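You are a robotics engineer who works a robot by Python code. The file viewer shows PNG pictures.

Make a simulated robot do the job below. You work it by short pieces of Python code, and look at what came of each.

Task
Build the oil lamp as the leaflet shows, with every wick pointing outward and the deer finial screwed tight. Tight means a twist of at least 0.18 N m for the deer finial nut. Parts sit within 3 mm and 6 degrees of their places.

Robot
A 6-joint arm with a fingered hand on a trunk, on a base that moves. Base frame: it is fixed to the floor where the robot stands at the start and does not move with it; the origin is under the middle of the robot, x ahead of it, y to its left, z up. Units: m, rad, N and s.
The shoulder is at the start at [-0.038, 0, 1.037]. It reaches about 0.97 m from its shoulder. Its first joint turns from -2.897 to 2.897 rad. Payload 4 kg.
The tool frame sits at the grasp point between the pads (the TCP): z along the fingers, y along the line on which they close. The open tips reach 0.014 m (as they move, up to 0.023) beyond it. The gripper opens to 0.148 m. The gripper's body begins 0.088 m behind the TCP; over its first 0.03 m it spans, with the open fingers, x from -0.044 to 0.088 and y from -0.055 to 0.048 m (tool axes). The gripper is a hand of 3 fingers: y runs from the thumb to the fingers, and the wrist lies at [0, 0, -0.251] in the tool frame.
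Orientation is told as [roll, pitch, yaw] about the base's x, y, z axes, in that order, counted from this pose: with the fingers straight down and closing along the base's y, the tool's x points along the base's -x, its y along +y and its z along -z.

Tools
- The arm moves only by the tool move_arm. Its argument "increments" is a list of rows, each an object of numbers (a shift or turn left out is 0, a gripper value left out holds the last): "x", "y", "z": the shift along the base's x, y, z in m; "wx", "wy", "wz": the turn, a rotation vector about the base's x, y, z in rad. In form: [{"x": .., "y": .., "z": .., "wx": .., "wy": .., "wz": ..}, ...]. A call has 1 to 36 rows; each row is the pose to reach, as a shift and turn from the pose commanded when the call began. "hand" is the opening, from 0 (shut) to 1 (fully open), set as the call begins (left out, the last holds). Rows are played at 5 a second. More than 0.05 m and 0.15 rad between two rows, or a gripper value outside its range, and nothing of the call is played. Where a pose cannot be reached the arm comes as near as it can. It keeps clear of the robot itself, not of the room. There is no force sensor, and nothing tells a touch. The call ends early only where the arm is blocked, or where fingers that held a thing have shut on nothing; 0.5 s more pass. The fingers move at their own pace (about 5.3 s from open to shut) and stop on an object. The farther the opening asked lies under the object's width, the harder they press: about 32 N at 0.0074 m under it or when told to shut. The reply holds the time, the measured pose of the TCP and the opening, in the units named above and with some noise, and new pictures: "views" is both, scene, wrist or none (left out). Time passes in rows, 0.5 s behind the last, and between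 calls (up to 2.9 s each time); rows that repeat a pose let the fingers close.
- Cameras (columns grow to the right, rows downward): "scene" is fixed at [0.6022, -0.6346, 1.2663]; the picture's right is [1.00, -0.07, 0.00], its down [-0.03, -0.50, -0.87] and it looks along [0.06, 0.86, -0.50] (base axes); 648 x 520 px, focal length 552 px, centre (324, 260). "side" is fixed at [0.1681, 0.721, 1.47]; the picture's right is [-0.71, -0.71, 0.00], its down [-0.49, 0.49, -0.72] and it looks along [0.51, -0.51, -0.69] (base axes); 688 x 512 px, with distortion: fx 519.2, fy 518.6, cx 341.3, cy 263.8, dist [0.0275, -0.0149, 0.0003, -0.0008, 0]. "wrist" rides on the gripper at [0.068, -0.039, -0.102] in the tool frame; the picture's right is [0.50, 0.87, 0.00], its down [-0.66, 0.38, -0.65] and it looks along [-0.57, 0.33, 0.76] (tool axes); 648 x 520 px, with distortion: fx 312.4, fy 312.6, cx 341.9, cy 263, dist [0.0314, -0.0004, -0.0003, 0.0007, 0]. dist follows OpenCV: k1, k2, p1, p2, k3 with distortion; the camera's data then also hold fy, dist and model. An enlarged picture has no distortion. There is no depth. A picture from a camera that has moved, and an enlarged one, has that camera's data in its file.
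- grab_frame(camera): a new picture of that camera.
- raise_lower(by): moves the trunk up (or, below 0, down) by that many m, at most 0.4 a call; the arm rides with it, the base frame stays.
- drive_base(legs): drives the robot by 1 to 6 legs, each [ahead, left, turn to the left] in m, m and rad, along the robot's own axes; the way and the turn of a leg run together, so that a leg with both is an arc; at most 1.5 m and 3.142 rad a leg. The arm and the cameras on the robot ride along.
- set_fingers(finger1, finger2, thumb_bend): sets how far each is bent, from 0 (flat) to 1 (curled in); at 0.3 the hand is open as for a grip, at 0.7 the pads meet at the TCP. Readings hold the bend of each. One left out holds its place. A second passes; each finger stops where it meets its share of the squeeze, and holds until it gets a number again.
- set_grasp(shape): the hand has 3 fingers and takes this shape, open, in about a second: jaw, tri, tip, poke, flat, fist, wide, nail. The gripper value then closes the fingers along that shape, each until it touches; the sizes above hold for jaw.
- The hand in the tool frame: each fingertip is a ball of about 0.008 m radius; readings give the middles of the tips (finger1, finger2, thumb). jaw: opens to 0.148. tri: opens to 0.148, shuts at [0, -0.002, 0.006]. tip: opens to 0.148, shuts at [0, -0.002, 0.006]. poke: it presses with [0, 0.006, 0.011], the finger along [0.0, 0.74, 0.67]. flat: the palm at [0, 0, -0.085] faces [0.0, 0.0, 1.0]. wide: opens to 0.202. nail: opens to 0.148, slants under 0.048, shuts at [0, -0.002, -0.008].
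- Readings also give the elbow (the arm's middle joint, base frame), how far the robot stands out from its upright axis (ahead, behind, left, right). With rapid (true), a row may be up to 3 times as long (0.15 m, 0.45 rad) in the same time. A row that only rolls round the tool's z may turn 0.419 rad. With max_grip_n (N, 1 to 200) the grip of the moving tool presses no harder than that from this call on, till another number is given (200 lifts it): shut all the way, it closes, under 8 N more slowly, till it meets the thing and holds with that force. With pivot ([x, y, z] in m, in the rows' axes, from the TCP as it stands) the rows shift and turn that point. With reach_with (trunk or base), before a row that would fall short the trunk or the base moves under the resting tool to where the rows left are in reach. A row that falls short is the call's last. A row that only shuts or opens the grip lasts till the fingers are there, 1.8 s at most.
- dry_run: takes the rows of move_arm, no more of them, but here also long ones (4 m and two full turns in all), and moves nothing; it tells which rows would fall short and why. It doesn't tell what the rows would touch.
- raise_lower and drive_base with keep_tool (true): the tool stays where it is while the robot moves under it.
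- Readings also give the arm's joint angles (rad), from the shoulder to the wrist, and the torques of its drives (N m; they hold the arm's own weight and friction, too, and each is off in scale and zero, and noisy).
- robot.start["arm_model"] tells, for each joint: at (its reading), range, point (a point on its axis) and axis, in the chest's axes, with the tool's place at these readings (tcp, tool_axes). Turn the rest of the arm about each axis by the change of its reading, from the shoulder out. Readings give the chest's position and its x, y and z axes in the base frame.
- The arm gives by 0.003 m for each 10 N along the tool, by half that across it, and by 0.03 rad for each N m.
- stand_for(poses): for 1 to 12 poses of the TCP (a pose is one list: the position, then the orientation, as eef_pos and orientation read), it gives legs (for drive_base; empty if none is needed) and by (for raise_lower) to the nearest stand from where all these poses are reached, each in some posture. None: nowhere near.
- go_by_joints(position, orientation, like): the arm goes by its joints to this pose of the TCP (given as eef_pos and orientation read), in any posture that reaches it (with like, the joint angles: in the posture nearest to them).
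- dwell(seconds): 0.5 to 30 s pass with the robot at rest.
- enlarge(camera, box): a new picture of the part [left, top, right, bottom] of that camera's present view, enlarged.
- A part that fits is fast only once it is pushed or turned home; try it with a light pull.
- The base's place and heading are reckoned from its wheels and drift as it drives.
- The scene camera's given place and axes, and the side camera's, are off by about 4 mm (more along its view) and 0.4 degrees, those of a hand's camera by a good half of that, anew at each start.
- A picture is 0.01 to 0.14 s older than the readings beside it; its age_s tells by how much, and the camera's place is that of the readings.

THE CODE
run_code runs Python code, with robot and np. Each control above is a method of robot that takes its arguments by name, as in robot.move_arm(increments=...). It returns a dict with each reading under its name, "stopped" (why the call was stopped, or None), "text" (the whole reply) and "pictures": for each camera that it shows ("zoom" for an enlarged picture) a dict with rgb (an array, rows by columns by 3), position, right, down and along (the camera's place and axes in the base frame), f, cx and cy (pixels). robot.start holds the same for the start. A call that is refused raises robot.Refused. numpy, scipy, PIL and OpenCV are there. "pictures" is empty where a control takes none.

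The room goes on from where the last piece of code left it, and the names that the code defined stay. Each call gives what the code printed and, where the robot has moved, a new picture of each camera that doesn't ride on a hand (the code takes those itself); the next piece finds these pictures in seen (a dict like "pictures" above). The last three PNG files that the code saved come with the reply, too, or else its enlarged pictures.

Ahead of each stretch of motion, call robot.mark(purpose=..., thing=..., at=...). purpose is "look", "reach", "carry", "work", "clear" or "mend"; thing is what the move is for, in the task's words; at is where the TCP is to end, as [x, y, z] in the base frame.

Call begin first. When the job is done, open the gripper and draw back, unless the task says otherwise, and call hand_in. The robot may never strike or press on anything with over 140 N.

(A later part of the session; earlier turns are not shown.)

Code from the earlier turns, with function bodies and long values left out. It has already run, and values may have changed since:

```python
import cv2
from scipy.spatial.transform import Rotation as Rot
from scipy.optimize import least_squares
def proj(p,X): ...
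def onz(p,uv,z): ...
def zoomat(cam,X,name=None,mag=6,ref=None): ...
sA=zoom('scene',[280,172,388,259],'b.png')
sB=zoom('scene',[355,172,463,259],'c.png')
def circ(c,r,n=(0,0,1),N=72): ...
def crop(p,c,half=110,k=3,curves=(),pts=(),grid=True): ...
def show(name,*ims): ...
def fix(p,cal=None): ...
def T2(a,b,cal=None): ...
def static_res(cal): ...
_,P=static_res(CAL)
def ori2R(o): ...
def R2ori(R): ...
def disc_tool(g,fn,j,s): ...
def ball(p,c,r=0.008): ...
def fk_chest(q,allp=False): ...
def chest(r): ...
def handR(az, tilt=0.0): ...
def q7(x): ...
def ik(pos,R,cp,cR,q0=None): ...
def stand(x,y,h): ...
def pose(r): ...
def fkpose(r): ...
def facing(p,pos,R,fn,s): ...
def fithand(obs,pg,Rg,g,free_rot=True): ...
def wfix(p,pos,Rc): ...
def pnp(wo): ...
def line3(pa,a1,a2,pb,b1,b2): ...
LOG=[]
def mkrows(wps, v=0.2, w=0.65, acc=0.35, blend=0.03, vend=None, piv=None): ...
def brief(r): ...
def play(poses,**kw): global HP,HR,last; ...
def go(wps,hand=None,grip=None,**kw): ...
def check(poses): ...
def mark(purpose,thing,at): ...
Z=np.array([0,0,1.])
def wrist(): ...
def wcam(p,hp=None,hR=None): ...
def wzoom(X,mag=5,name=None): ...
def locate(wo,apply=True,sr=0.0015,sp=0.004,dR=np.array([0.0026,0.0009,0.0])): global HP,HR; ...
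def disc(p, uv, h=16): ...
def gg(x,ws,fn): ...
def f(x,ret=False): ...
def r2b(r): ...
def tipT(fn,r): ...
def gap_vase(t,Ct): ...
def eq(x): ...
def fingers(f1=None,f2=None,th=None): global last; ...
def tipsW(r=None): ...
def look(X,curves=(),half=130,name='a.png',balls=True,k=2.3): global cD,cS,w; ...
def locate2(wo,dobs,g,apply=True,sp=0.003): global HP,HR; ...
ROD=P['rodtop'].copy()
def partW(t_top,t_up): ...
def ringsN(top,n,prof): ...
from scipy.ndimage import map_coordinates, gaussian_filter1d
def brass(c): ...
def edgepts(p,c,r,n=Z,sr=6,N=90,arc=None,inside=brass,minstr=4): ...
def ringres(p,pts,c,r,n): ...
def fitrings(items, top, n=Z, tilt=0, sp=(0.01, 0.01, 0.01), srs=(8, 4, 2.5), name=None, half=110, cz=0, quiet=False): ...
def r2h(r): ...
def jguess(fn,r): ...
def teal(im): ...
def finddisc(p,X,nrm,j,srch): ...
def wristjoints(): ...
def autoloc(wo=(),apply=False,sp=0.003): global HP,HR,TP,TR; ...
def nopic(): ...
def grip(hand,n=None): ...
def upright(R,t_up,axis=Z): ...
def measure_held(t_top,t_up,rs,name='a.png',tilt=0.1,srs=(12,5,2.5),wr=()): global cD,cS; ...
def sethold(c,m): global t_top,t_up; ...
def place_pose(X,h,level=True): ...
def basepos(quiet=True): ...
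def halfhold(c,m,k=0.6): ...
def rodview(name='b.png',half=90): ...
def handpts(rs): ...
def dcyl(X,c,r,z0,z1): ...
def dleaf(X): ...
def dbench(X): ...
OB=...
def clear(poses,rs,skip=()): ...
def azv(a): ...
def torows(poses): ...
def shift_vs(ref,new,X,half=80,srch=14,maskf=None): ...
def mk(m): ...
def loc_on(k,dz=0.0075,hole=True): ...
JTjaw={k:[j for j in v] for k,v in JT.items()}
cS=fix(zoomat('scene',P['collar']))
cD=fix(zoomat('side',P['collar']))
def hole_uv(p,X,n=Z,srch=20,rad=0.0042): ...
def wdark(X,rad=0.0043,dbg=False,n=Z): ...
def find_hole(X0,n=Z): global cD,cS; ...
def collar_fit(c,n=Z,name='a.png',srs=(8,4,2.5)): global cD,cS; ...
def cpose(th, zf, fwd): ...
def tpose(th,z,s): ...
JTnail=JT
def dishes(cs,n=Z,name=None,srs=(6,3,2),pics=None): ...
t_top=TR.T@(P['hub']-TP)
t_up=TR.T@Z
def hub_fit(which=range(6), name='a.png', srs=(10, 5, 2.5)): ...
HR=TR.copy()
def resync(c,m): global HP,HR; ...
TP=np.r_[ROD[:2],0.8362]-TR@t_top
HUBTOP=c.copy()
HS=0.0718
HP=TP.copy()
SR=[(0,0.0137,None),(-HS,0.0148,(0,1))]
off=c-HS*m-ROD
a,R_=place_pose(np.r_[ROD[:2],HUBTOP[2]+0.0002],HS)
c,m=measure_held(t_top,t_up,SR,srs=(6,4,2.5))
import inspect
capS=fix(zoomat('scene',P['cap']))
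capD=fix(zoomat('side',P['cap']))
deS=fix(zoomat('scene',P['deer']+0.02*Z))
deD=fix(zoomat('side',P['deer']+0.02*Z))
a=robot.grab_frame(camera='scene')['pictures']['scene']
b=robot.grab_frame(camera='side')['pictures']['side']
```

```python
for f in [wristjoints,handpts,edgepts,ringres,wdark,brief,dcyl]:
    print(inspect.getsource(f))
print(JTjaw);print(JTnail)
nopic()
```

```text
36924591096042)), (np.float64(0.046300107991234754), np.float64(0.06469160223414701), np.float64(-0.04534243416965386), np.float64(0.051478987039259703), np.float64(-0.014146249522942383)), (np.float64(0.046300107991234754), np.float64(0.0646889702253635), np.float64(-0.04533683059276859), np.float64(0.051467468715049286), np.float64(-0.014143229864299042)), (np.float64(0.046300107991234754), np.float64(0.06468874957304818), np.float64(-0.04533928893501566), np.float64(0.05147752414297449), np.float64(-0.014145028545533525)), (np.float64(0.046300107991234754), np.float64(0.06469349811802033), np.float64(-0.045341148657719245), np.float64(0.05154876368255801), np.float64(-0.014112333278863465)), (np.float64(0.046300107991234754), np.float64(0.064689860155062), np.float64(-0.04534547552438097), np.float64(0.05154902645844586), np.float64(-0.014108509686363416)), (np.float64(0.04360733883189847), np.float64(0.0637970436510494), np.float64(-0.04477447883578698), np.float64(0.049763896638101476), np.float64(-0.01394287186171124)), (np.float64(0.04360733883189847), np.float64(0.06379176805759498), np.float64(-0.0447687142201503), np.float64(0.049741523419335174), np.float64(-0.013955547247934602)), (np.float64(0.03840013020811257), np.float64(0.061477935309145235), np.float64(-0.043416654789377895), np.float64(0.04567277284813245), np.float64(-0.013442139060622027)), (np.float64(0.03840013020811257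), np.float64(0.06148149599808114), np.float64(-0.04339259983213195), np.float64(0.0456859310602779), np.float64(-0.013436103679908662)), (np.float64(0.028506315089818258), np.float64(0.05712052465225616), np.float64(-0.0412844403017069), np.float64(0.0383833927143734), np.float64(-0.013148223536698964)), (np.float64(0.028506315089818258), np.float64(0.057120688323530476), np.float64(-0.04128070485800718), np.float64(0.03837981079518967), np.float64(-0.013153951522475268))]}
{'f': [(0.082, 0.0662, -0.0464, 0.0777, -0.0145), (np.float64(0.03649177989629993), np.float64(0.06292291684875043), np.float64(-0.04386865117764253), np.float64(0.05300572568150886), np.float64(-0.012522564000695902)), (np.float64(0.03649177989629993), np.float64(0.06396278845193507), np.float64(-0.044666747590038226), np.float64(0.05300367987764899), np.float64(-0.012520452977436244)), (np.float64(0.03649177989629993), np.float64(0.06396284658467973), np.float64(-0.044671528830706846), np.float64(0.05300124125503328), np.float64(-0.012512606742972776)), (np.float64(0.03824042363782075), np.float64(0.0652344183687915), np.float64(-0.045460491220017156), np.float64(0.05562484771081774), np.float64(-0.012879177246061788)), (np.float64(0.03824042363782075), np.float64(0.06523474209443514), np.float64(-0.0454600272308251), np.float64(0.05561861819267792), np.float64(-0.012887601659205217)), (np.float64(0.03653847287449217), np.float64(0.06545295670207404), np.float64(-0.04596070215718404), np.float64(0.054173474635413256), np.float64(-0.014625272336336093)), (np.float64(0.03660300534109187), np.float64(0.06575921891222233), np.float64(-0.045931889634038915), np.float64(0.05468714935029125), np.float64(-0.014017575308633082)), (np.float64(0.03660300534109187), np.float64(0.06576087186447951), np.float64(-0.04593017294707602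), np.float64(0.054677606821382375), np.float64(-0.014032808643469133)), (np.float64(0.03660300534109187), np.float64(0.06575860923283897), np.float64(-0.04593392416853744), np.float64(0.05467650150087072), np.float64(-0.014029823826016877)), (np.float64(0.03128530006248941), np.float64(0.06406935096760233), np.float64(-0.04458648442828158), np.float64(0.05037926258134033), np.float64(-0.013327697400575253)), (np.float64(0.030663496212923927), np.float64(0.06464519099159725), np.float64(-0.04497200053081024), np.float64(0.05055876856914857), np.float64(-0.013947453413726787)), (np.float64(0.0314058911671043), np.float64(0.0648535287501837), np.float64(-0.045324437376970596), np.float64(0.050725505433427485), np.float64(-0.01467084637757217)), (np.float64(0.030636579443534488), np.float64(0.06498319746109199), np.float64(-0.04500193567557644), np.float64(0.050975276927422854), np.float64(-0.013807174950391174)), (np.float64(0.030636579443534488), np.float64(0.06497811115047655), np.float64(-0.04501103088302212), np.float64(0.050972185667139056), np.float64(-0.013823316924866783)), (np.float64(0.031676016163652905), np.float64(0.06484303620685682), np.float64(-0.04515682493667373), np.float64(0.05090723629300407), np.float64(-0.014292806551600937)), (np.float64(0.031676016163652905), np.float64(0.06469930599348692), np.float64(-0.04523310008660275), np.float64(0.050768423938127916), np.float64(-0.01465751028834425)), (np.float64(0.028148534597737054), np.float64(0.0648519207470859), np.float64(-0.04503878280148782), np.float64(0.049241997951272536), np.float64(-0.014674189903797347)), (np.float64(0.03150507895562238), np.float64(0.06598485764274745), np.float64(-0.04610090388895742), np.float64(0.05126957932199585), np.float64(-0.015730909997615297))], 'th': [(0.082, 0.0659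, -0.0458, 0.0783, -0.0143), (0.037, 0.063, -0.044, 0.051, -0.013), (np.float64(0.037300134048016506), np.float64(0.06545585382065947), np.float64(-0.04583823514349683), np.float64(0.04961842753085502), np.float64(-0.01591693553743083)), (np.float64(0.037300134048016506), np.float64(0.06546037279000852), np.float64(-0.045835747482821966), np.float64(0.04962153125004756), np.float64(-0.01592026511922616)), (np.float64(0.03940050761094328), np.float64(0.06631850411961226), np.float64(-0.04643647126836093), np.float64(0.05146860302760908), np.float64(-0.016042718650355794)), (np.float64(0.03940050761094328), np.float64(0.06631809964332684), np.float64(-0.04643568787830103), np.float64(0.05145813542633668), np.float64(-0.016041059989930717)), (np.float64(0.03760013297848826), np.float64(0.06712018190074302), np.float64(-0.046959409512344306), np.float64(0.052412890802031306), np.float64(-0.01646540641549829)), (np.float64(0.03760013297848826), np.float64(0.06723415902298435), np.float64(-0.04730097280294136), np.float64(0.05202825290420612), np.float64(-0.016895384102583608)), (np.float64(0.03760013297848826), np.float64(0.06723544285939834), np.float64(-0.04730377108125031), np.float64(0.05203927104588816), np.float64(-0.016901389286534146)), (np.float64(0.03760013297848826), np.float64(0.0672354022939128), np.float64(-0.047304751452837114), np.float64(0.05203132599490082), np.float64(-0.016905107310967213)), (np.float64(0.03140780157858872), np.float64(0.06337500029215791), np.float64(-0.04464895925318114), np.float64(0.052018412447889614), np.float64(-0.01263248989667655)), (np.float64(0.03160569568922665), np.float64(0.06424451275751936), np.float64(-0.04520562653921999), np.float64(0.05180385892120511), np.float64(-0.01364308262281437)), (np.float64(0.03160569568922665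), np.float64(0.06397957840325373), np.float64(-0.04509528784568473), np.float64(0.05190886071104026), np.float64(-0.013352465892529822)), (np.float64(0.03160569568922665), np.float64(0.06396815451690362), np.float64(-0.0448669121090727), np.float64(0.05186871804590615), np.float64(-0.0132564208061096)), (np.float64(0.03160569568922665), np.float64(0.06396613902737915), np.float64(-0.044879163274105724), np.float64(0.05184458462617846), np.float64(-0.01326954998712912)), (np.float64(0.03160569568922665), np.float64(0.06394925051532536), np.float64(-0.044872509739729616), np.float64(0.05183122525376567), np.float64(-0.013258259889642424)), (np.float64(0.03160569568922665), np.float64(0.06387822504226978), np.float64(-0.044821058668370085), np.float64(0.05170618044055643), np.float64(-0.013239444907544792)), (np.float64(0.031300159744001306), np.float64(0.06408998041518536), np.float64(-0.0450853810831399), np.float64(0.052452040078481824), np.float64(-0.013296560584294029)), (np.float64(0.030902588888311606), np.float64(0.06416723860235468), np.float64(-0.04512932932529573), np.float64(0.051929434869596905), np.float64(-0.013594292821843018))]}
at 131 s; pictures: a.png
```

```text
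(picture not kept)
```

```python
for nm,T in (('jaw',JTjaw),('nail',JTnail)):
    for k in T:
        A=np.unique(np.round(np.array(T[k],float)*1000,0),axis=0);print(nm,k,A.tolist())
for i,(hp,hr,r) in enumerate(LOG):
    print(i,r['time_s'],r.get('shape'),np.round(hp,4),r['eef_pos'][2],r['gripper_width'],[(round(np.hypot(t[0],t[1])*1000,1),round(t[2]*1000,1)) for t in r['fingertips']] if r.get('shape')=='nail' or hp[2]<0.735 else '')
```

```text
jaw f [[29.0, 56.0, -41.0, 45.0, -8.0], [38.0, 60.0, -43.0, 52.0, -9.0], [40.0, 60.0, -44.0, 54.0, -10.0], [44.0, 63.0, -44.0, 57.0, -10.0], [46.0, 63.0, -44.0, 58.0, -10.0], [46.0, 64.0, -44.0, 59.0, -10.0], [82.0, 66.0, -46.0, 78.0, -14.0]]
jaw th [[23.0, 54.0, -40.0, 34.0, -14.0], [29.0, 57.0, -41.0, 38.0, -13.0], [34.0, 59.0, -42.0, 42.0, -13.0], [38.0, 61.0, -43.0, 46.0, -13.0], [40.0, 63.0, -44.0, 47.0, -14.0], [44.0, 64.0, -45.0, 50.0, -14.0], [46.0, 65.0, -45.0, 51.0, -14.0], [46.0, 65.0, -45.0, 52.0, -14.0], [82.0, 66.0, -46.0, 78.0, -14.0]]
nail f [[28.0, 65.0, -45.0, 49.0, -15.0], [31.0, 64.0, -45.0, 50.0, -13.0], [31.0, 65.0, -45.0, 51.0, -15.0], [31.0, 65.0, -45.0, 51.0, -14.0], [32.0, 65.0, -45.0, 51.0, -15.0], [32.0, 65.0, -45.0, 51.0, -14.0], [32.0, 66.0, -46.0, 51.0, -16.0], [36.0, 63.0, -44.0, 53.0, -13.0], [36.0, 64.0, -45.0, 53.0, -13.0], [37.0, 65.0, -46.0, 54.0, -15.0], [37.0, 66.0, -46.0, 55.0, -14.0], [38.0, 65.0, -45.0, 56.0, -13.0], [82.0, 66.0, -46.0, 78.0, -14.0]]
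nail th [[31.0, 63.0, -45.0, 52.0, -13.0], [31.0, 64.0, -45.0, 52.0, -14.0], [31.0, 64.0, -45.0, 52.0, -13.0], [32.0, 64.0, -45.0, 52.0, -14.0], [32.0, 64.0, -45.0, 52.0, -13.0], [37.0, 63.0, -44.0, 51.0, -13.0], [37.0, 65.0, -46.0, 50.0, -16.0], [38.0, 67.0, -47.0, 52.0, -17.0], [38.0, 67.0, -47.0, 52.0, -16.0], [39.0, 66.0, -46.0, 51.0, -16.0], [82.0, 66.0, -46.0, 78.0, -14.0]]
0 5.5 jaw [0.8499 0.3951 0.8026] 0.7998 0.065 
1 7.9 fingers [0.8495 0.394  0.7429] 0.7407 0.0412 
2 8.3 fingers [0.8495 0.394  0.7429] 0.7415 0.0411 
3 12.2 fingers [0.8495 0.394  0.7929] 0.7916 0.0238 
4 14.3 jaw [0.8483 0.4039 0.7767] 0.7745 0.0522 
5 15.6 jaw [0.854  0.4095 0.7417] 0.7395 0.0522 
6 17.0 jaw [0.854  0.4095 0.7417] 0.7396 0.0389 
7 18.7 jaw [0.8525 0.409  0.7821] 0.7795 0.0388 
8 23.0 jaw [ 0.6927 -0.0025  0.9776] 0.9759 0.0388 
9 24.0 jaw [ 0.6922 -0.0028  0.9709] 0.9699 0.0388 
10 25.7 jaw [ 0.6925 -0.0037  0.9541] 0.9531 0.0381 
11 28.6 jaw [ 0.6922 -0.0034  0.8441] 0.8443 0.0378 
12 31.3 jaw [ 0.6921 -0.0039  0.7648] 0.7649 0.0376 
13 33.8 jaw [ 0.6744 -0.0216  0.8248] 0.8249 0.0763 
14 38.9 jaw [0.9162 0.4052 0.7485] 0.7476 0.0762 
15 40.4 jaw [0.9162 0.4052 0.723 ] 0.7213 0.0762 [(np.float64(46.4), 6.2), (np.float64(46.2), 6.8), (np.float64(46.3), 6.2)]
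16 40.8 jaw [0.9164 0.406  0.724 ] 0.7227 0.0762 [(np.float64(46.4), 6.2), (np.float64(46.2), 6.8), (np.float64(46.3), 6.2)]
17 42.5 fingers [0.9163 0.4054 0.7262] 0.7234 0.0621 [(np.float64(44.3), 7.5), (np.float64(46.0), 7.3), (np.float64(46.3), 6.2)]
18 45.1 jaw [0.9163 0.4054 0.7269] 0.725 0.0716 [(np.float64(43.7), 6.2), (np.float64(43.2), 6.2), (np.float64(43.6), 6.4)]
19 45.5 jaw [0.9167 0.4051 0.7265] 0.7218 0.0712 [(np.float64(43.7), 6.2), (np.float64(43.2), 6.2), (np.float64(43.6), 6.4)]
20 48.1 fingers [0.9167 0.4051 0.7465] 0.7429 0.0486 
21 50.9 jaw [0.9217 0.4212 0.7382] 0.7346 0.0605 
22 52.1 jaw [0.9217 0.4212 0.7259] 0.7233 0.0605 [(np.float64(38.0), 5.8), (np.float64(37.9), 6.0), (np.float64(38.4), 6.1)]
23 53.7 jaw [0.9217 0.4212 0.7259] 0.7261 0.0443 [(np.float64(28.6), 4.3), (np.float64(28.0), 5.8), (np.float64(28.5), 6.3)]
24 55.5 jaw [0.9217 0.4212 0.7419] 0.7393 0.0229 
25 56.6 jaw [0.9217 0.4212 0.7579] 0.7556 0.0001 
26 59.9 nail [0.9217 0.4212 0.7379] 0.7374 0.0605 [(np.float64(36.5), -1.0), (np.float64(37.0), 0.3), (np.float64(37.3), 1.6)]
27 62.2 nail [0.9201 0.4219 0.718 ] 0.7152 0.0571 [(np.float64(36.5), -3.0), (np.float64(35.2), -3.0), (np.float64(37.6), -2.0)]
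28 64.4 nail [0.9222 0.4365 0.7152] 0.7147 0.0572 [(np.float64(36.6), -3.2), (np.float64(36.7), -3.4), (np.float64(37.6), -2.0)]
29 65.7 nail [0.9205 0.4231 0.7168] 0.7131 0.0571 [(np.float64(36.6), -3.2), (np.float64(36.2), -3.3), (np.float64(35.7), -3.6)]
30 66.9 nail [0.9205 0.4231 0.7122] 0.7113 0.0518 [(np.float64(31.3), -4.9), (np.float64(31.1), -4.5), (np.float64(31.4), -4.7)]
31 67.8 nail [0.9205 0.4231 0.7114] 0.7083 0.0512 [(np.float64(30.7), -6.1), (np.float64(30.8), -5.8), (np.float64(31.6), -5.4)]
32 69.7 nail [0.9205 0.4231 0.7314] 0.7274 0.0507 [(np.float64(31.4), -5.5), (np.float64(30.8), -5.8), (np.float64(31.6), -5.4)]
33 74.8 nail [0.6974 0.0018 0.9451] 0.9461 0.0508 [(np.float64(30.6), -6.5), (np.float64(31.8), -5.8), (np.float64(31.6), -5.4)]
34 75.9 nail [0.697  0.0016 0.9405] 0.9385 0.0508 [(np.float64(30.6), -6.5), (np.float64(31.8), -5.8), (np.float64(31.6), -5.4)]
35 76.6 nail [0.6976 0.0026 0.9398] 0.9377 0.0511 [(np.float64(31.7), -5.8), (np.float64(31.8), -5.8), (np.float64(31.6), -5.4)]
36 78.1 nail [0.6968 0.0017 0.9295] 0.9264 0.0511 [(np.float64(31.7), -5.8), (np.float64(31.8), -5.8), (np.float64(31.6), -5.4)]
37 79.8 nail [0.6972 0.0016 0.8833] 0.8833 0.0506 [(np.float64(31.7), -5.8), (np.float64(31.8), -5.8), (np.float64(31.6), -5.4)]
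38 81.8 nail [0.7018 0.0058 0.8591] 0.8584 0.0459 [(np.float64(28.1), -9.3), (np.float64(28.7), -9.1), (np.float64(31.3), -7.0)]
39 84.7 nail [0.6994 0.0036 0.8155] 0.8126 0.0479 [(np.float64(31.5), -8.3), (np.float64(31.4), -7.5), (np.float64(30.9), -6.7)]
40 86.2 nail [0.6994 0.0036 0.805 ] 0.8024 0.0479 [(np.float64(31.5), -8.3), (np.float64(31.4), -7.5), (np.float64(32.5), -6.0)]
41 88.0 nail [ 0.6734 -0.0198  0.845 ] 0.8442 0.0479 [(np.float64(31.5), -8.3), (np.float64(31.4), -7.5), (np.float64(32.2), -7.7)]
42 94.6 jaw [0.8985 0.5627 0.7602] 0.7589 0.047 
43 95.9 jaw [0.8985 0.5627 0.7349] 0.7302 0.047 [(np.float64(31.7), 5.7), (np.float64(31.5), 5.8), (np.float64(31.7), 5.7)]
44 97.4 jaw [0.8985 0.5627 0.7349] 0.7302 0.0332 [(np.float64(22.5), 6.1), (np.float64(22.4), 5.0), (np.float64(24.2), 4.9)]
45 99.1 jaw [0.8993 0.5624 0.7643] 0.7606 0.0325 
46 104.2 jaw [ 0.6965 -0.001   0.9647] 0.9642 0.0315 
47 105.8 jaw [0.6956 0.0005 0.9566] 0.957 0.0315 
48 108.9 jaw [0.6954 0.0007 0.8505] 0.8482 0.0315 
49 112.0 jaw [0.6954 0.0007 0.9755] 0.9753 0.0417 
50 116.1 jaw [0.6121 0.4698 0.7986] 0.7957 0.0417 
51 117.6 jaw [0.6121 0.4698 0.7456] 0.7426 0.0417 
52 118.3 jaw [0.6121 0.4698 0.7456] 0.7421 0.0417 
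53 119.5 jaw [0.6121 0.4698 0.7456] 0.7418 0.0229 
54 121.2 jaw [0.6104 0.4695 0.7846] 0.7837 0.023 
55 125.8 jaw [ 0.6957 -0.0001  0.9762] 0.9741 0.0223 
56 126.6 jaw [0.6955 0.002  0.9731] 0.9711 0.0223 
57 128.2 jaw [0.6952 0.0017 0.9623] 0.9604 0.0225 
58 131.1 jaw [0.6957 0.0017 0.8728] 0.8698 0.0231
at 131 s; pictures: none, as the robot has not moved
```

```python
C0={'A':(0.63,0.41),'B':(0.70,0.42),'C':(0.783,0.435),'D':(0.78,0.50),'E':(0.69,0.59),'F':(0.62,0.58)}
cupD={k:fix(zoomat('side',np.r_[v,0.732])) for k,v in C0.items()}
ims=[crop(cupD[k],np.r_[v,0.732],150,1.5,curves=[circ(np.r_[v,0.7355],0.0225)]) for k,v in C0.items()]
show('a.png',*ims[:3]);show('b.png',*ims[3:])
show('c.png',sA['rgb'],sB['rgb'])
```

```text
at 131 s; pictures: a.png, b.png, c.png
```

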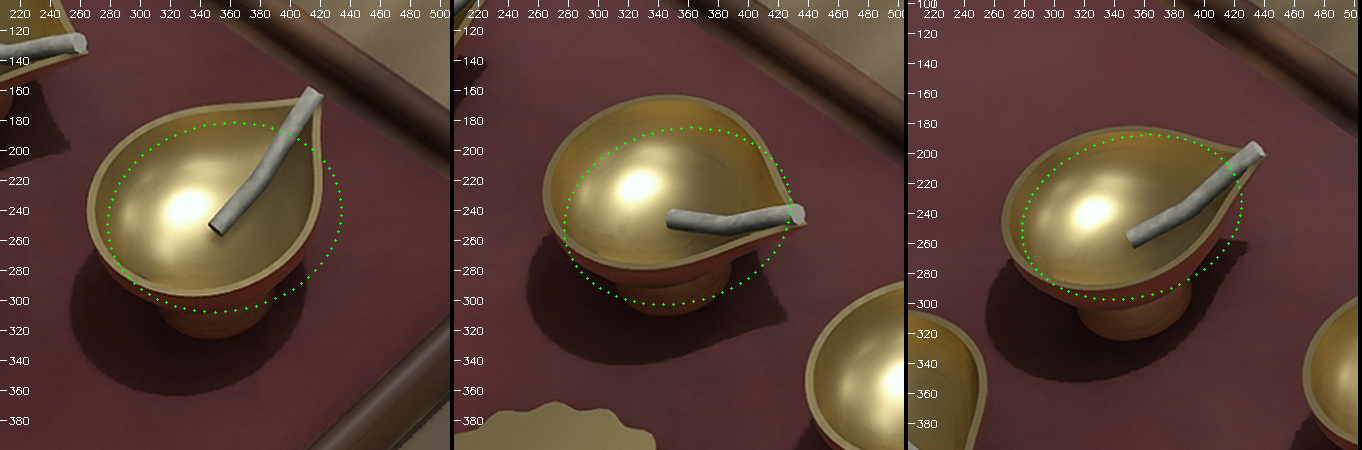

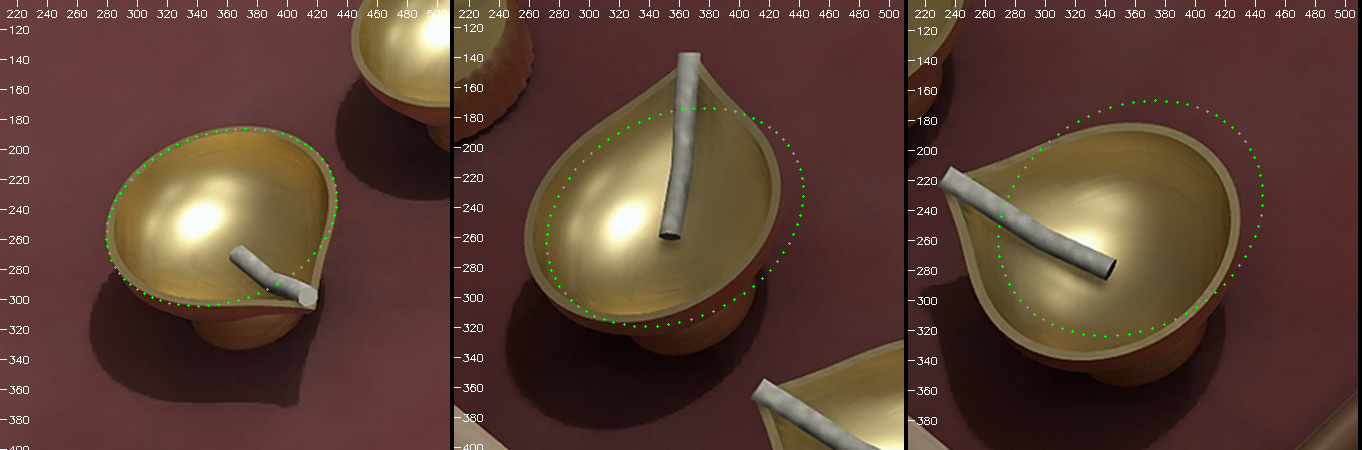

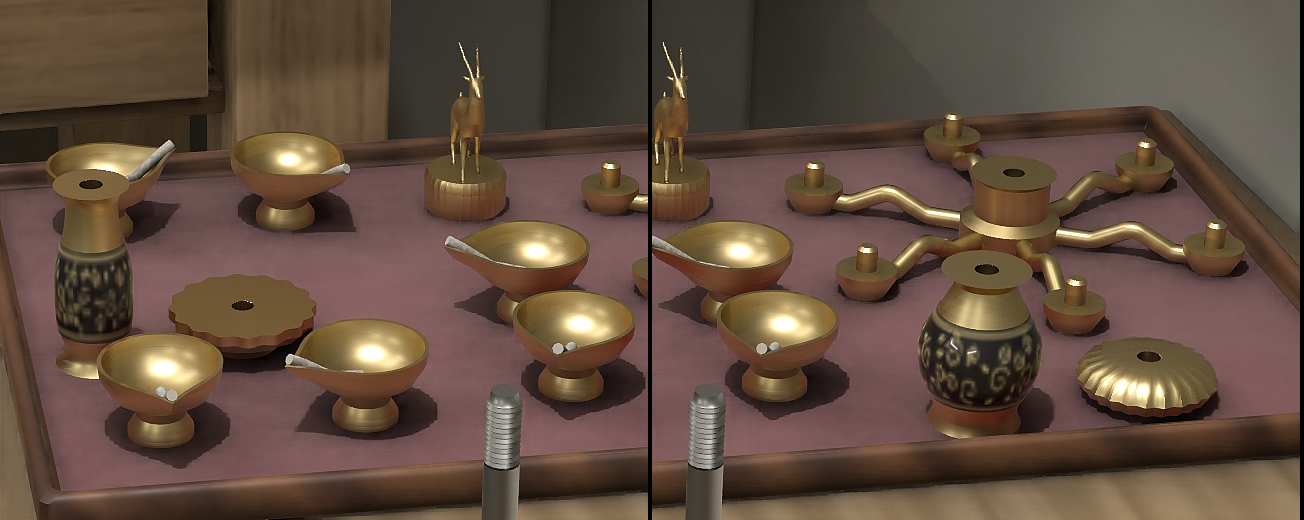

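```python
sAf=fix(sA)
show('a.png',crop(sAf,(362,375),85,4),crop(sAf,(290,180),85,4))
```

```text
at 131 s; pictures: a.png
```

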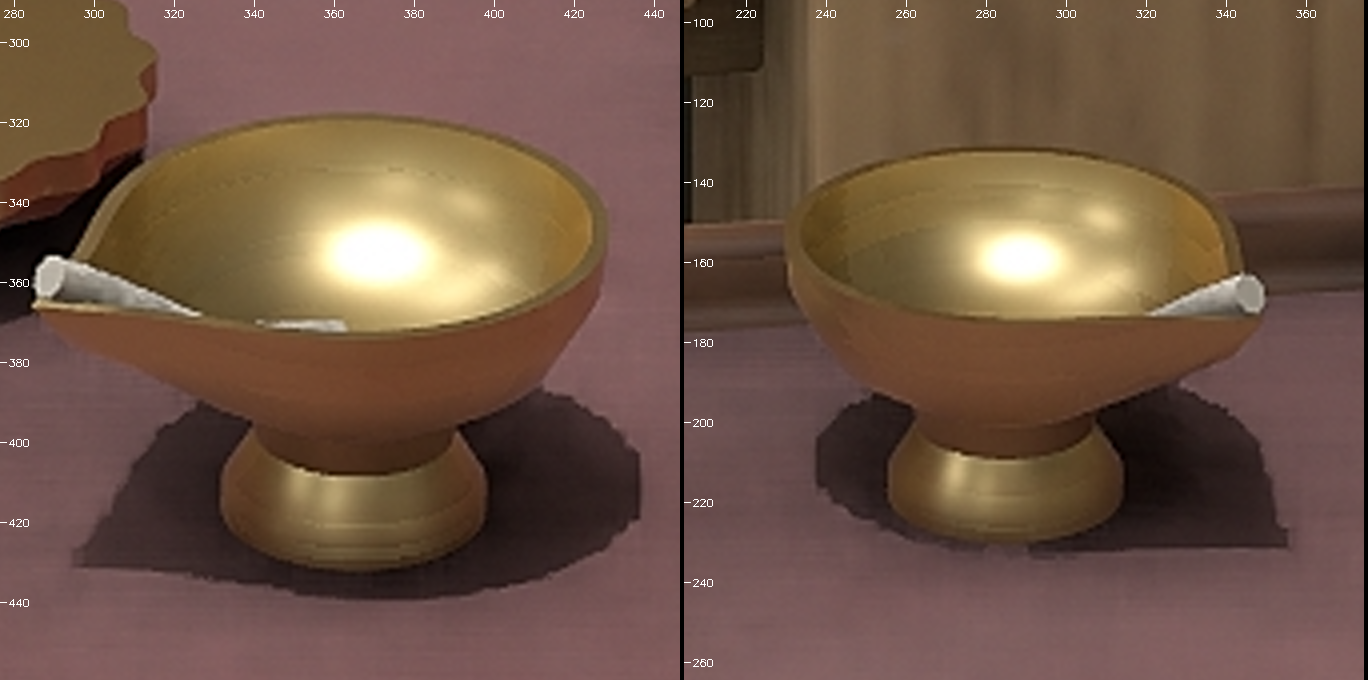

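```python
CUP=dict(R=0.0222,E=0.0105,t0=1.0,p=2.0,h=0.002,H=0.026,rf=0.0115)
def cuprim(th,M=None):
    M=M or CUP;u=np.clip(1-np.abs((th+np.pi)%(2*np.pi)-np.pi)/M['t0'],0,None)**M['p']
    r=M['R']+M['E']*u;return np.c_[r*np.cos(th),r*np.sin(th),M['h']*u]
def Rz(deg): return Rot.from_euler('z',np.radians(deg)).as_matrix()
def curve_edges(p,X,Xn,cen,sr,inside=brass,minstr=4,_c={}):
    # X points, Xn neighbours (for tangent); returns index, found uv, normal
    uv=proj(p,X);t=proj(p,Xn)-uv;nr=np.c_[t[:,1],-t[:,0]];nr/=np.linalg.norm(nr,axis=1)[:,None]
    if ((uv-proj(p,cen))*nr).sum()<0: nr=-nr
    im=cv2.GaussianBlur(p['rgb'].astype(np.float32),(0,0),0.8);ss=np.arange(-sr-3,sr+3.01,0.25);I=[];o=[]
    for i in range(len(X)):
        q=uv[i]+ss[:,None]*nr[i]
        if q.min()<1 or q[:,0].max()>im.shape[1]-2 or q[:,1].max()>im.shape[0]-2: continue
        pr=np.stack([map_coordinates(im[...,k],[q[:,1],q[:,0]],order=1) for k in range(3)],1)
        g=np.linalg.norm(gaussian_filter1d(pr,2,axis=0,order=1),axis=1)*4
        ok=np.zeros(len(ss),bool);ok[12:-12]=(inside(pr[:-24]) if inside else True)&(g[12:-12]>=g[11:-13])&(g[12:-12]>=g[13:-11])
        if not ok.any(): continue
        j=np.argmax(np.where(ok,g,0))
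        if g[j]>minstr: I.append(i);o.append(q[j])
    I=np.array(I,int);return I,np.array(o).reshape(-1,2),nr[I]
TH=np.radians(np.arange(6,355,4.0))
tipuv={'A':(419,160),'B':(440,249),'C':(441,200),'D':(417,306),'E':(366,137),'F':(230,222)}
cenuv={'A':(341,232),'B':(337,221),'C':(339,237),'D':(356,244),'E':(342,241),'F':(341,260)}
CP={};CY={}
for k in C0:
    CP[k]=onz(cupD[k],cenuv[k],0.7355);d=onz(cupD[k],tipuv[k],0.7378)-CP[k];CY[k]=np.degrees(np.arctan2(d[1],d[0]))
ks=list(C0);mk=['R','E','t0','p','h']
x=np.r_[np.concatenate([np.r_[CP[k],CY[k]] for k in ks]),[CUP[m] for m in mk]]
def un(x):
    M=dict(CUP);M.update(zip(mk,x[24:]));return M,{k:(x[4*i:4*i+3],x[4*i+3]) for i,k in enumerate(ks)}
for sr in (6,3,2):
    M,Q=un(x);E=[]
    for k in ks:
        c,y=Q[k]
        for p in (cupD[k],sAf):
            I,uv,nr=curve_edges(p,c+cuprim(TH,M)@Rz(y).T,c+cuprim(TH+0.01,M)@Rz(y).T,c,sr);E.append((k,p,I,uv,nr))
    def f(x):
        M,Q=un(x);return np.concatenate([((proj(p,Q[k][0]+cuprim(TH[I],M)@Rz(Q[k][1]).T)-uv)*nr).sum(1) for k,p,I,uv,nr in E])
    s=least_squares(f,x,x_scale=np.r_[np.tile([1e-3]*3+[1],6),1e-3,1e-3,.1,.1,1e-3],loss='cauchy',f_scale=0.8);x=s.x
M,Q=un(x);print(M,(np.abs(s.fun)<1).mean())
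for k in ks: print(k,Q[k])
ims=[crop(cupD[k],Q[k][0],130,1.7,curves=[Q[k][0]+cuprim(TH,M)@Rz(Q[k][1]).T,circ(Q[k][0]-0.026*Z,0.0115,N=30)]) for k in ks]
show('a.png',*ims[:3]);show('b.png',*ims[3:])
show('c.png',crop(sAf,(324,290),324,2,curves=[Q[k][0]+cuprim(TH,M)@Rz(Q[k][1]).T for k in ks]+[circ(Q[k][0]-0.026*Z,0.0115,N=30) for k in ks])[280:1000])
```

```text
{'R': np.float64(0.022414649218993023), 'E': np.float64(0.011167411398820331), 't0': np.float64(9.770260098543545), 'p': np.float64(36.75081988120723), 'h': np.float64(8.804932432695858e-05), 'H': 0.026, 'rf': 0.0115} 0.9025157232704403
A (array([0.6343, 0.4116, 0.7377]), np.float64(-84.53159847826751))
B (array([0.7085, 0.4187, 0.7378]), np.float64(-154.67873424118193))
C (array([0.7863, 0.4375, 0.7376]), np.float64(-109.03202727268007))
D (array([0.7792, 0.5003, 0.7373]), np.float64(179.2173425237938))
E (array([0.6922, 0.5928, 0.7374]), np.float64(-44.578986831232626))
F (array([0.6176, 0.5858, 0.7379]), np.float64(25.444268847819004))
at 131 s; pictures: a.png, b.png, c.png
```

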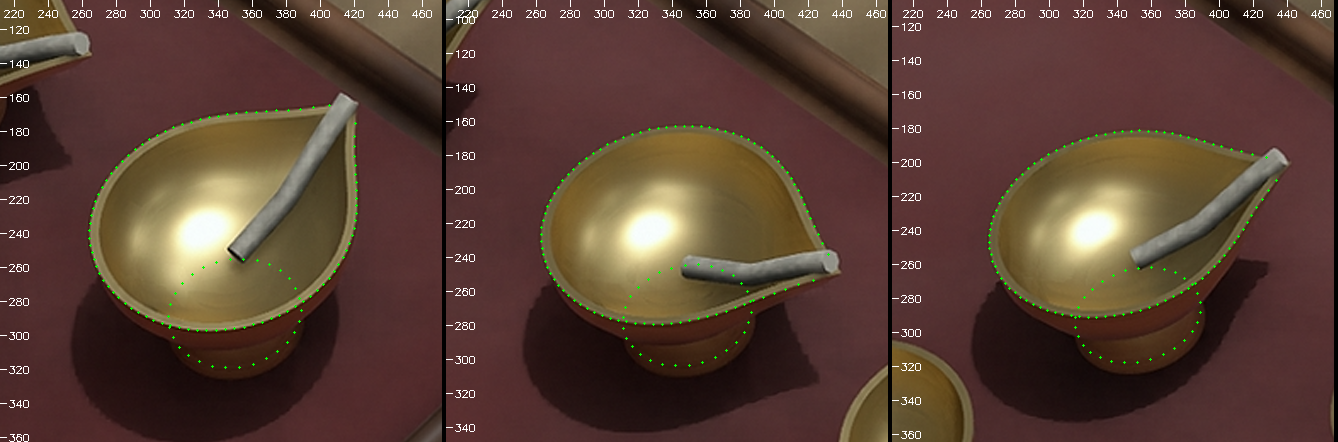

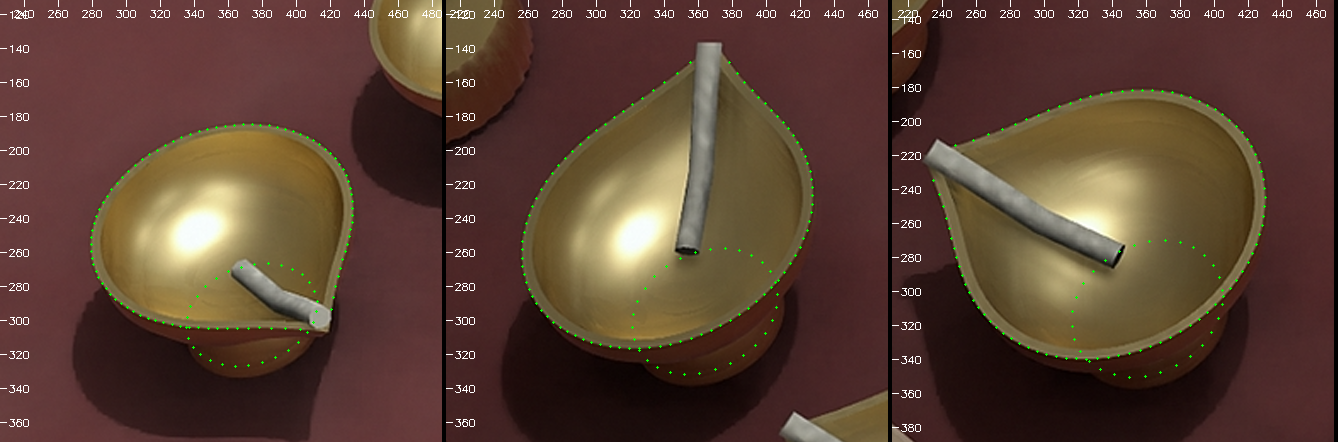

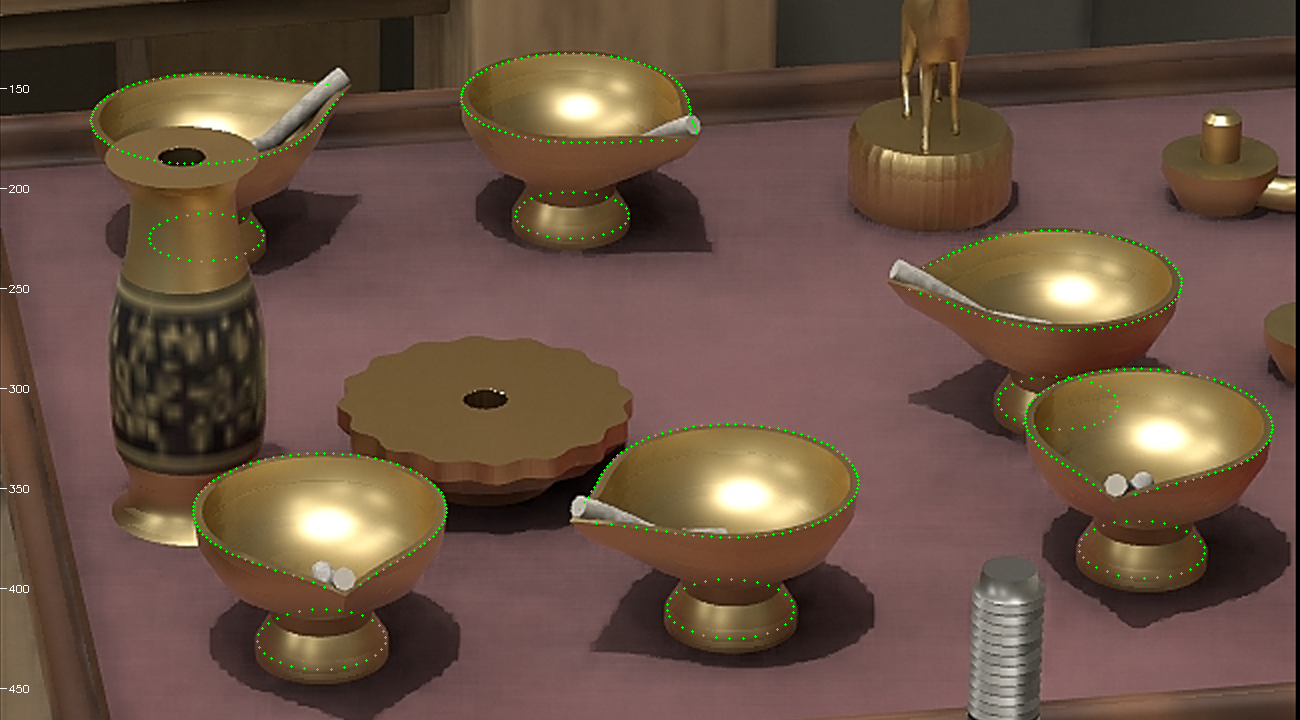

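```python
CUP=dict(M);CUP['h']=0.0;CUP['H']=0.028
for k in ks:
    CP[k]=Q[k][0].copy();CY[k]=float(Q[k][1]);OB['cup'+k]=(CP[k],0.0225,0.722,0.738);OB['sp'+k]=(CP[k]+0.027*azv(CY[k]),0.007,0.732,0.742)
OB['slimL']=(ROD,0.014,0.837,0.9085)
print(ROD,azv(30))
Rc=handR(30)
hov=P['cap']+np.array([0,0,0.006+0.022])
wps=[(HP+[0,0,0.115],handR(42)),(np.array([0.675,0.30,0.93]),handR(34)),(hov+[0,0,0.05],Rc),(hov,Rc)]
rows=mkrows(wps,v=0.24,blend=0.04,vend=0.3)
check(rows);clear(rows,0.041)
clear([(hov,Rc),(hov-0.0255*Z,Rc)],0.041,skip=('rod','slimL','ringL','hubL'))
for p,R in rows[:8]: print(p)
nopic()
```

```text
[0.6967 0.0012 0.9358] [0.866 0.5   0.   ]
18 rows; qmin [-0.4313  0.1025  1.7539 -0.1428  0.5622 -1.2819  0.    ] qmax [0.6214 0.6172 1.9767 0.1605 1.0236 0.1847 0.    ]
clear mm {'rod': (26, 0, 69), 'hubL': (30, 0, 30), 'ringL': (32, 0, 30), 'cupA': (19, 17, 30), 'cupB': (12, 17, 16), 'spB': (40, 17, 16), 'cupC': (46, 17, 19), 'spD': (46, 17, 18), 'cupE': (37, 17, 4), 'spE': (45, 17, 4), 'cupF': (44, 17, 4), 'slimL': (17, 1, 15)}
clear mm {'cupA': (13, 1, 34), 'cupB': (2, 1, 19), 'spB': (38, 1, 21), 'cupC': (39, 1, 21), 'cupD': (46, 1, 21), 'spD': (42, 1, 21), 'cupE': (28, 1, 6), 'spE': (39, 1, 7), 'cupF': (37, 1, 6), 'spF': (47, 1, 7)}
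[0.6957 0.0017 0.8812]
[0.6957 0.0017 0.9034]
[0.6957 0.0017 0.9394]
[0.695  0.0108 0.9753]
[0.6925 0.047  0.979 ]
[0.6893 0.0937 0.97  ]
[0.6861 0.1404 0.9609]
[0.6828 0.1871 0.9519]
at 131 s; pictures: a.png
```

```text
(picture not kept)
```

```python
for az in (30,34,37,40,44):
    Rc=handR(az);H=handpts([0.039]*3);X=hov-0.0255*Z+H[:,:3]@Rc.T
    print(az,{k:round(float((dcyl(X,*OB[k])-H[:,3]).min()*1000),1) for k in ('cupA','cupB')})
```

```text
30 {'cupA': 13.6, 'cupB': 2.8}
34 {'cupA': 10.7, 'cupB': 6.4}
37 {'cupA': 8.6, 'cupB': 9.1}
40 {'cupA': 6.7, 'cupB': 11.8}
44 {'cupA': 4.3, 'cupB': 15.5}
at 131 s; pictures: none, as the robot has not moved
```

```python
Rc=handR(37)
hov=P['cap']+np.array([0,0,0.006+0.022])
wps=[(HP+[0,0,0.115],handR(42)),(np.array([0.675,0.30,0.93]),handR(39)),(hov+[0,0,0.05],Rc),(hov,Rc)]
mark('clear','slim vase',HP+[0,0,0.1])
grip(r2h(0.040))
mark('reach','scalloped cap',hov-0.0255*Z)
go(wps,v=0.24,blend=0.04,vend=0.3)
loc_on('cap',0.003)
look(P['cap']+0.01*Z,curves=[circ(P['cap'],0.0275)],half=170)
```

```text
t 132.2 stop None | read+OFF-HP mm [-1.1 -1.6 -1.6] rot [-0.0022  0.0015 -0.0021] w 0.0633 bend [0.53, 0.53, 0.53]
   tips [[0.0352, 0.0199, 0.0061], [-0.0341, 0.0199, 0.006], [0.0006, -0.0409, 0.0057]] q [0.611, 0.363, 0.0, 1.866, 0.161, 0.745, -1.285] tau [0.76, -14.91, 0.78, -5.5, -0.12, -0.01, 0.01] chest [0.2265, 0.1965, 1.043]
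t 136.2 stop None | read+OFF-HP mm [-2.   3.4 -1.7] rot [-0.002  0.001  0.002] w 0.0638 bend [0.53, 0.53, 0.53]
   tips [[0.0352, 0.0199, 0.0061], [-0.0356, 0.02, 0.0056], [0.0006, -0.0409, 0.0057]] q [-0.431, 0.62, 0.0, 1.801, -0.147, 0.56, 0.07] tau [-2.3, -17.68, 0.78, -4.46, -0.03, -0.13, -0.02] chest [0.2266, 0.1965, 1.043]
autoloc dp [-1.21  0.54 -0.6 ] +- [0.1  0.09 0.12] drot [-0.002   0.001   0.0014] ['cf20', 'cf21', 'cth0', 'cth1', 'if10', 'if11', 'ith0', 'ith1'] maxres 1.7 | true-read [-7.2 -6.5  2.3]
cap in tool [-0.0011  0.0007  0.0304] tip heights [0.7461 0.7467 0.7466]
at 136 s; pictures: scene, side, a.png
```

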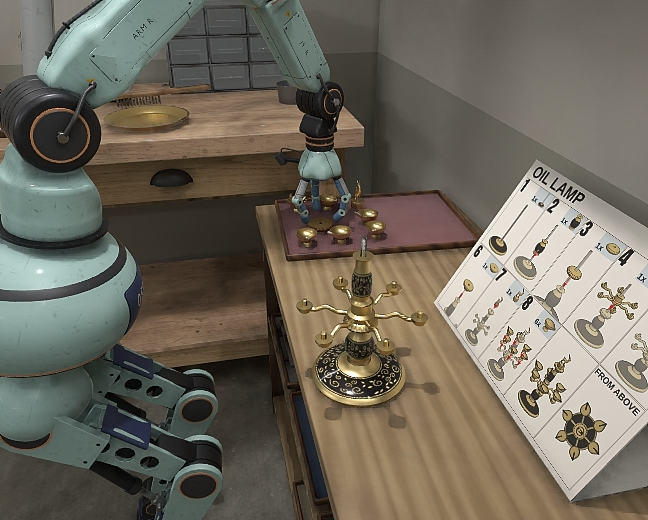

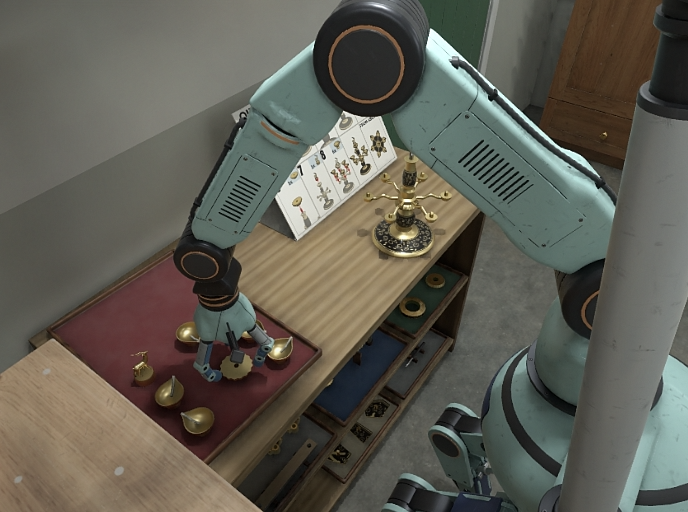

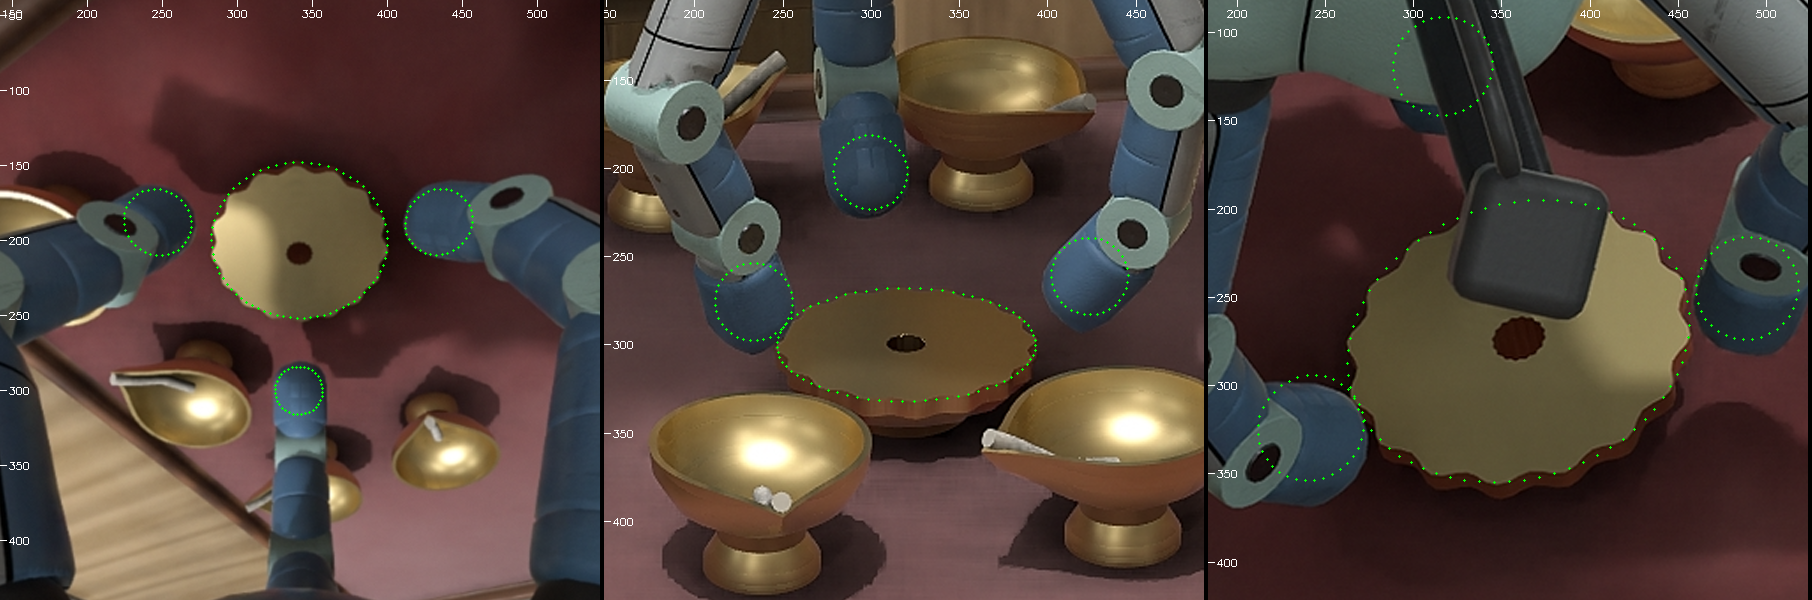

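```python
HP=HP+0.8*(TP-HP)
go([(np.r_[P['cap'][:2],0.7278],Rc)],v=0.06,acc=0.15,vend=0.08)
loc_on('cap',0.003)
look(P['cap']+0.005*Z,curves=[circ(P['cap'],0.0275)],half=170)
rS=fix(zoomat('scene',ROD-0.02*Z));rD=fix(zoomat('side',ROD-0.02*Z))
cv=[circ(ROD,0.003,N=20),circ(ROD-0.011*Z,0.004,N=20),circ(np.r_[ROD[:2],0.9084],0.0135,N=40)]
show('b.png',crop(rS,ROD-0.02*Z,150,2,curves=cv),crop(rD,ROD-0.02*Z,100,3,curves=cv))
```

```text
t 137.5 stop None | read+OFF-HP mm [ 0.6  0.7 -1.8] rot [-0.0004  0.0022  0.002 ] w 0.0638 bend [0.53, 0.53, 0.53]
   tips [[0.0352, 0.0199, 0.0061], [-0.0356, 0.02, 0.0056], [0.0006, -0.0409, 0.0057]] q [-0.424, 0.675, 0.0, 1.785, -0.154, 0.518, 0.07] tau [-2.53, -17.71, 0.7, -4.53, -0.13, -0.11, 0.06] chest [0.2266, 0.1964, 1.043]
autoloc dp [ 1.12 -0.56 -0.69] +- [0.1  0.1  0.12] drot [-0.0003  0.0023  0.0014] ['cf20', 'cf21', 'cth0', 'cth1', 'if10', 'if11', 'ith0', 'ith1'] maxres 1.7 | true-read [-7.5 -4.9  2.3]
cap in tool [ 0.0011 -0.0005  0.0052] tip heights [0.721  0.7214 0.7215]
at 138 s; pictures: scene, side, a.png, b.png
```

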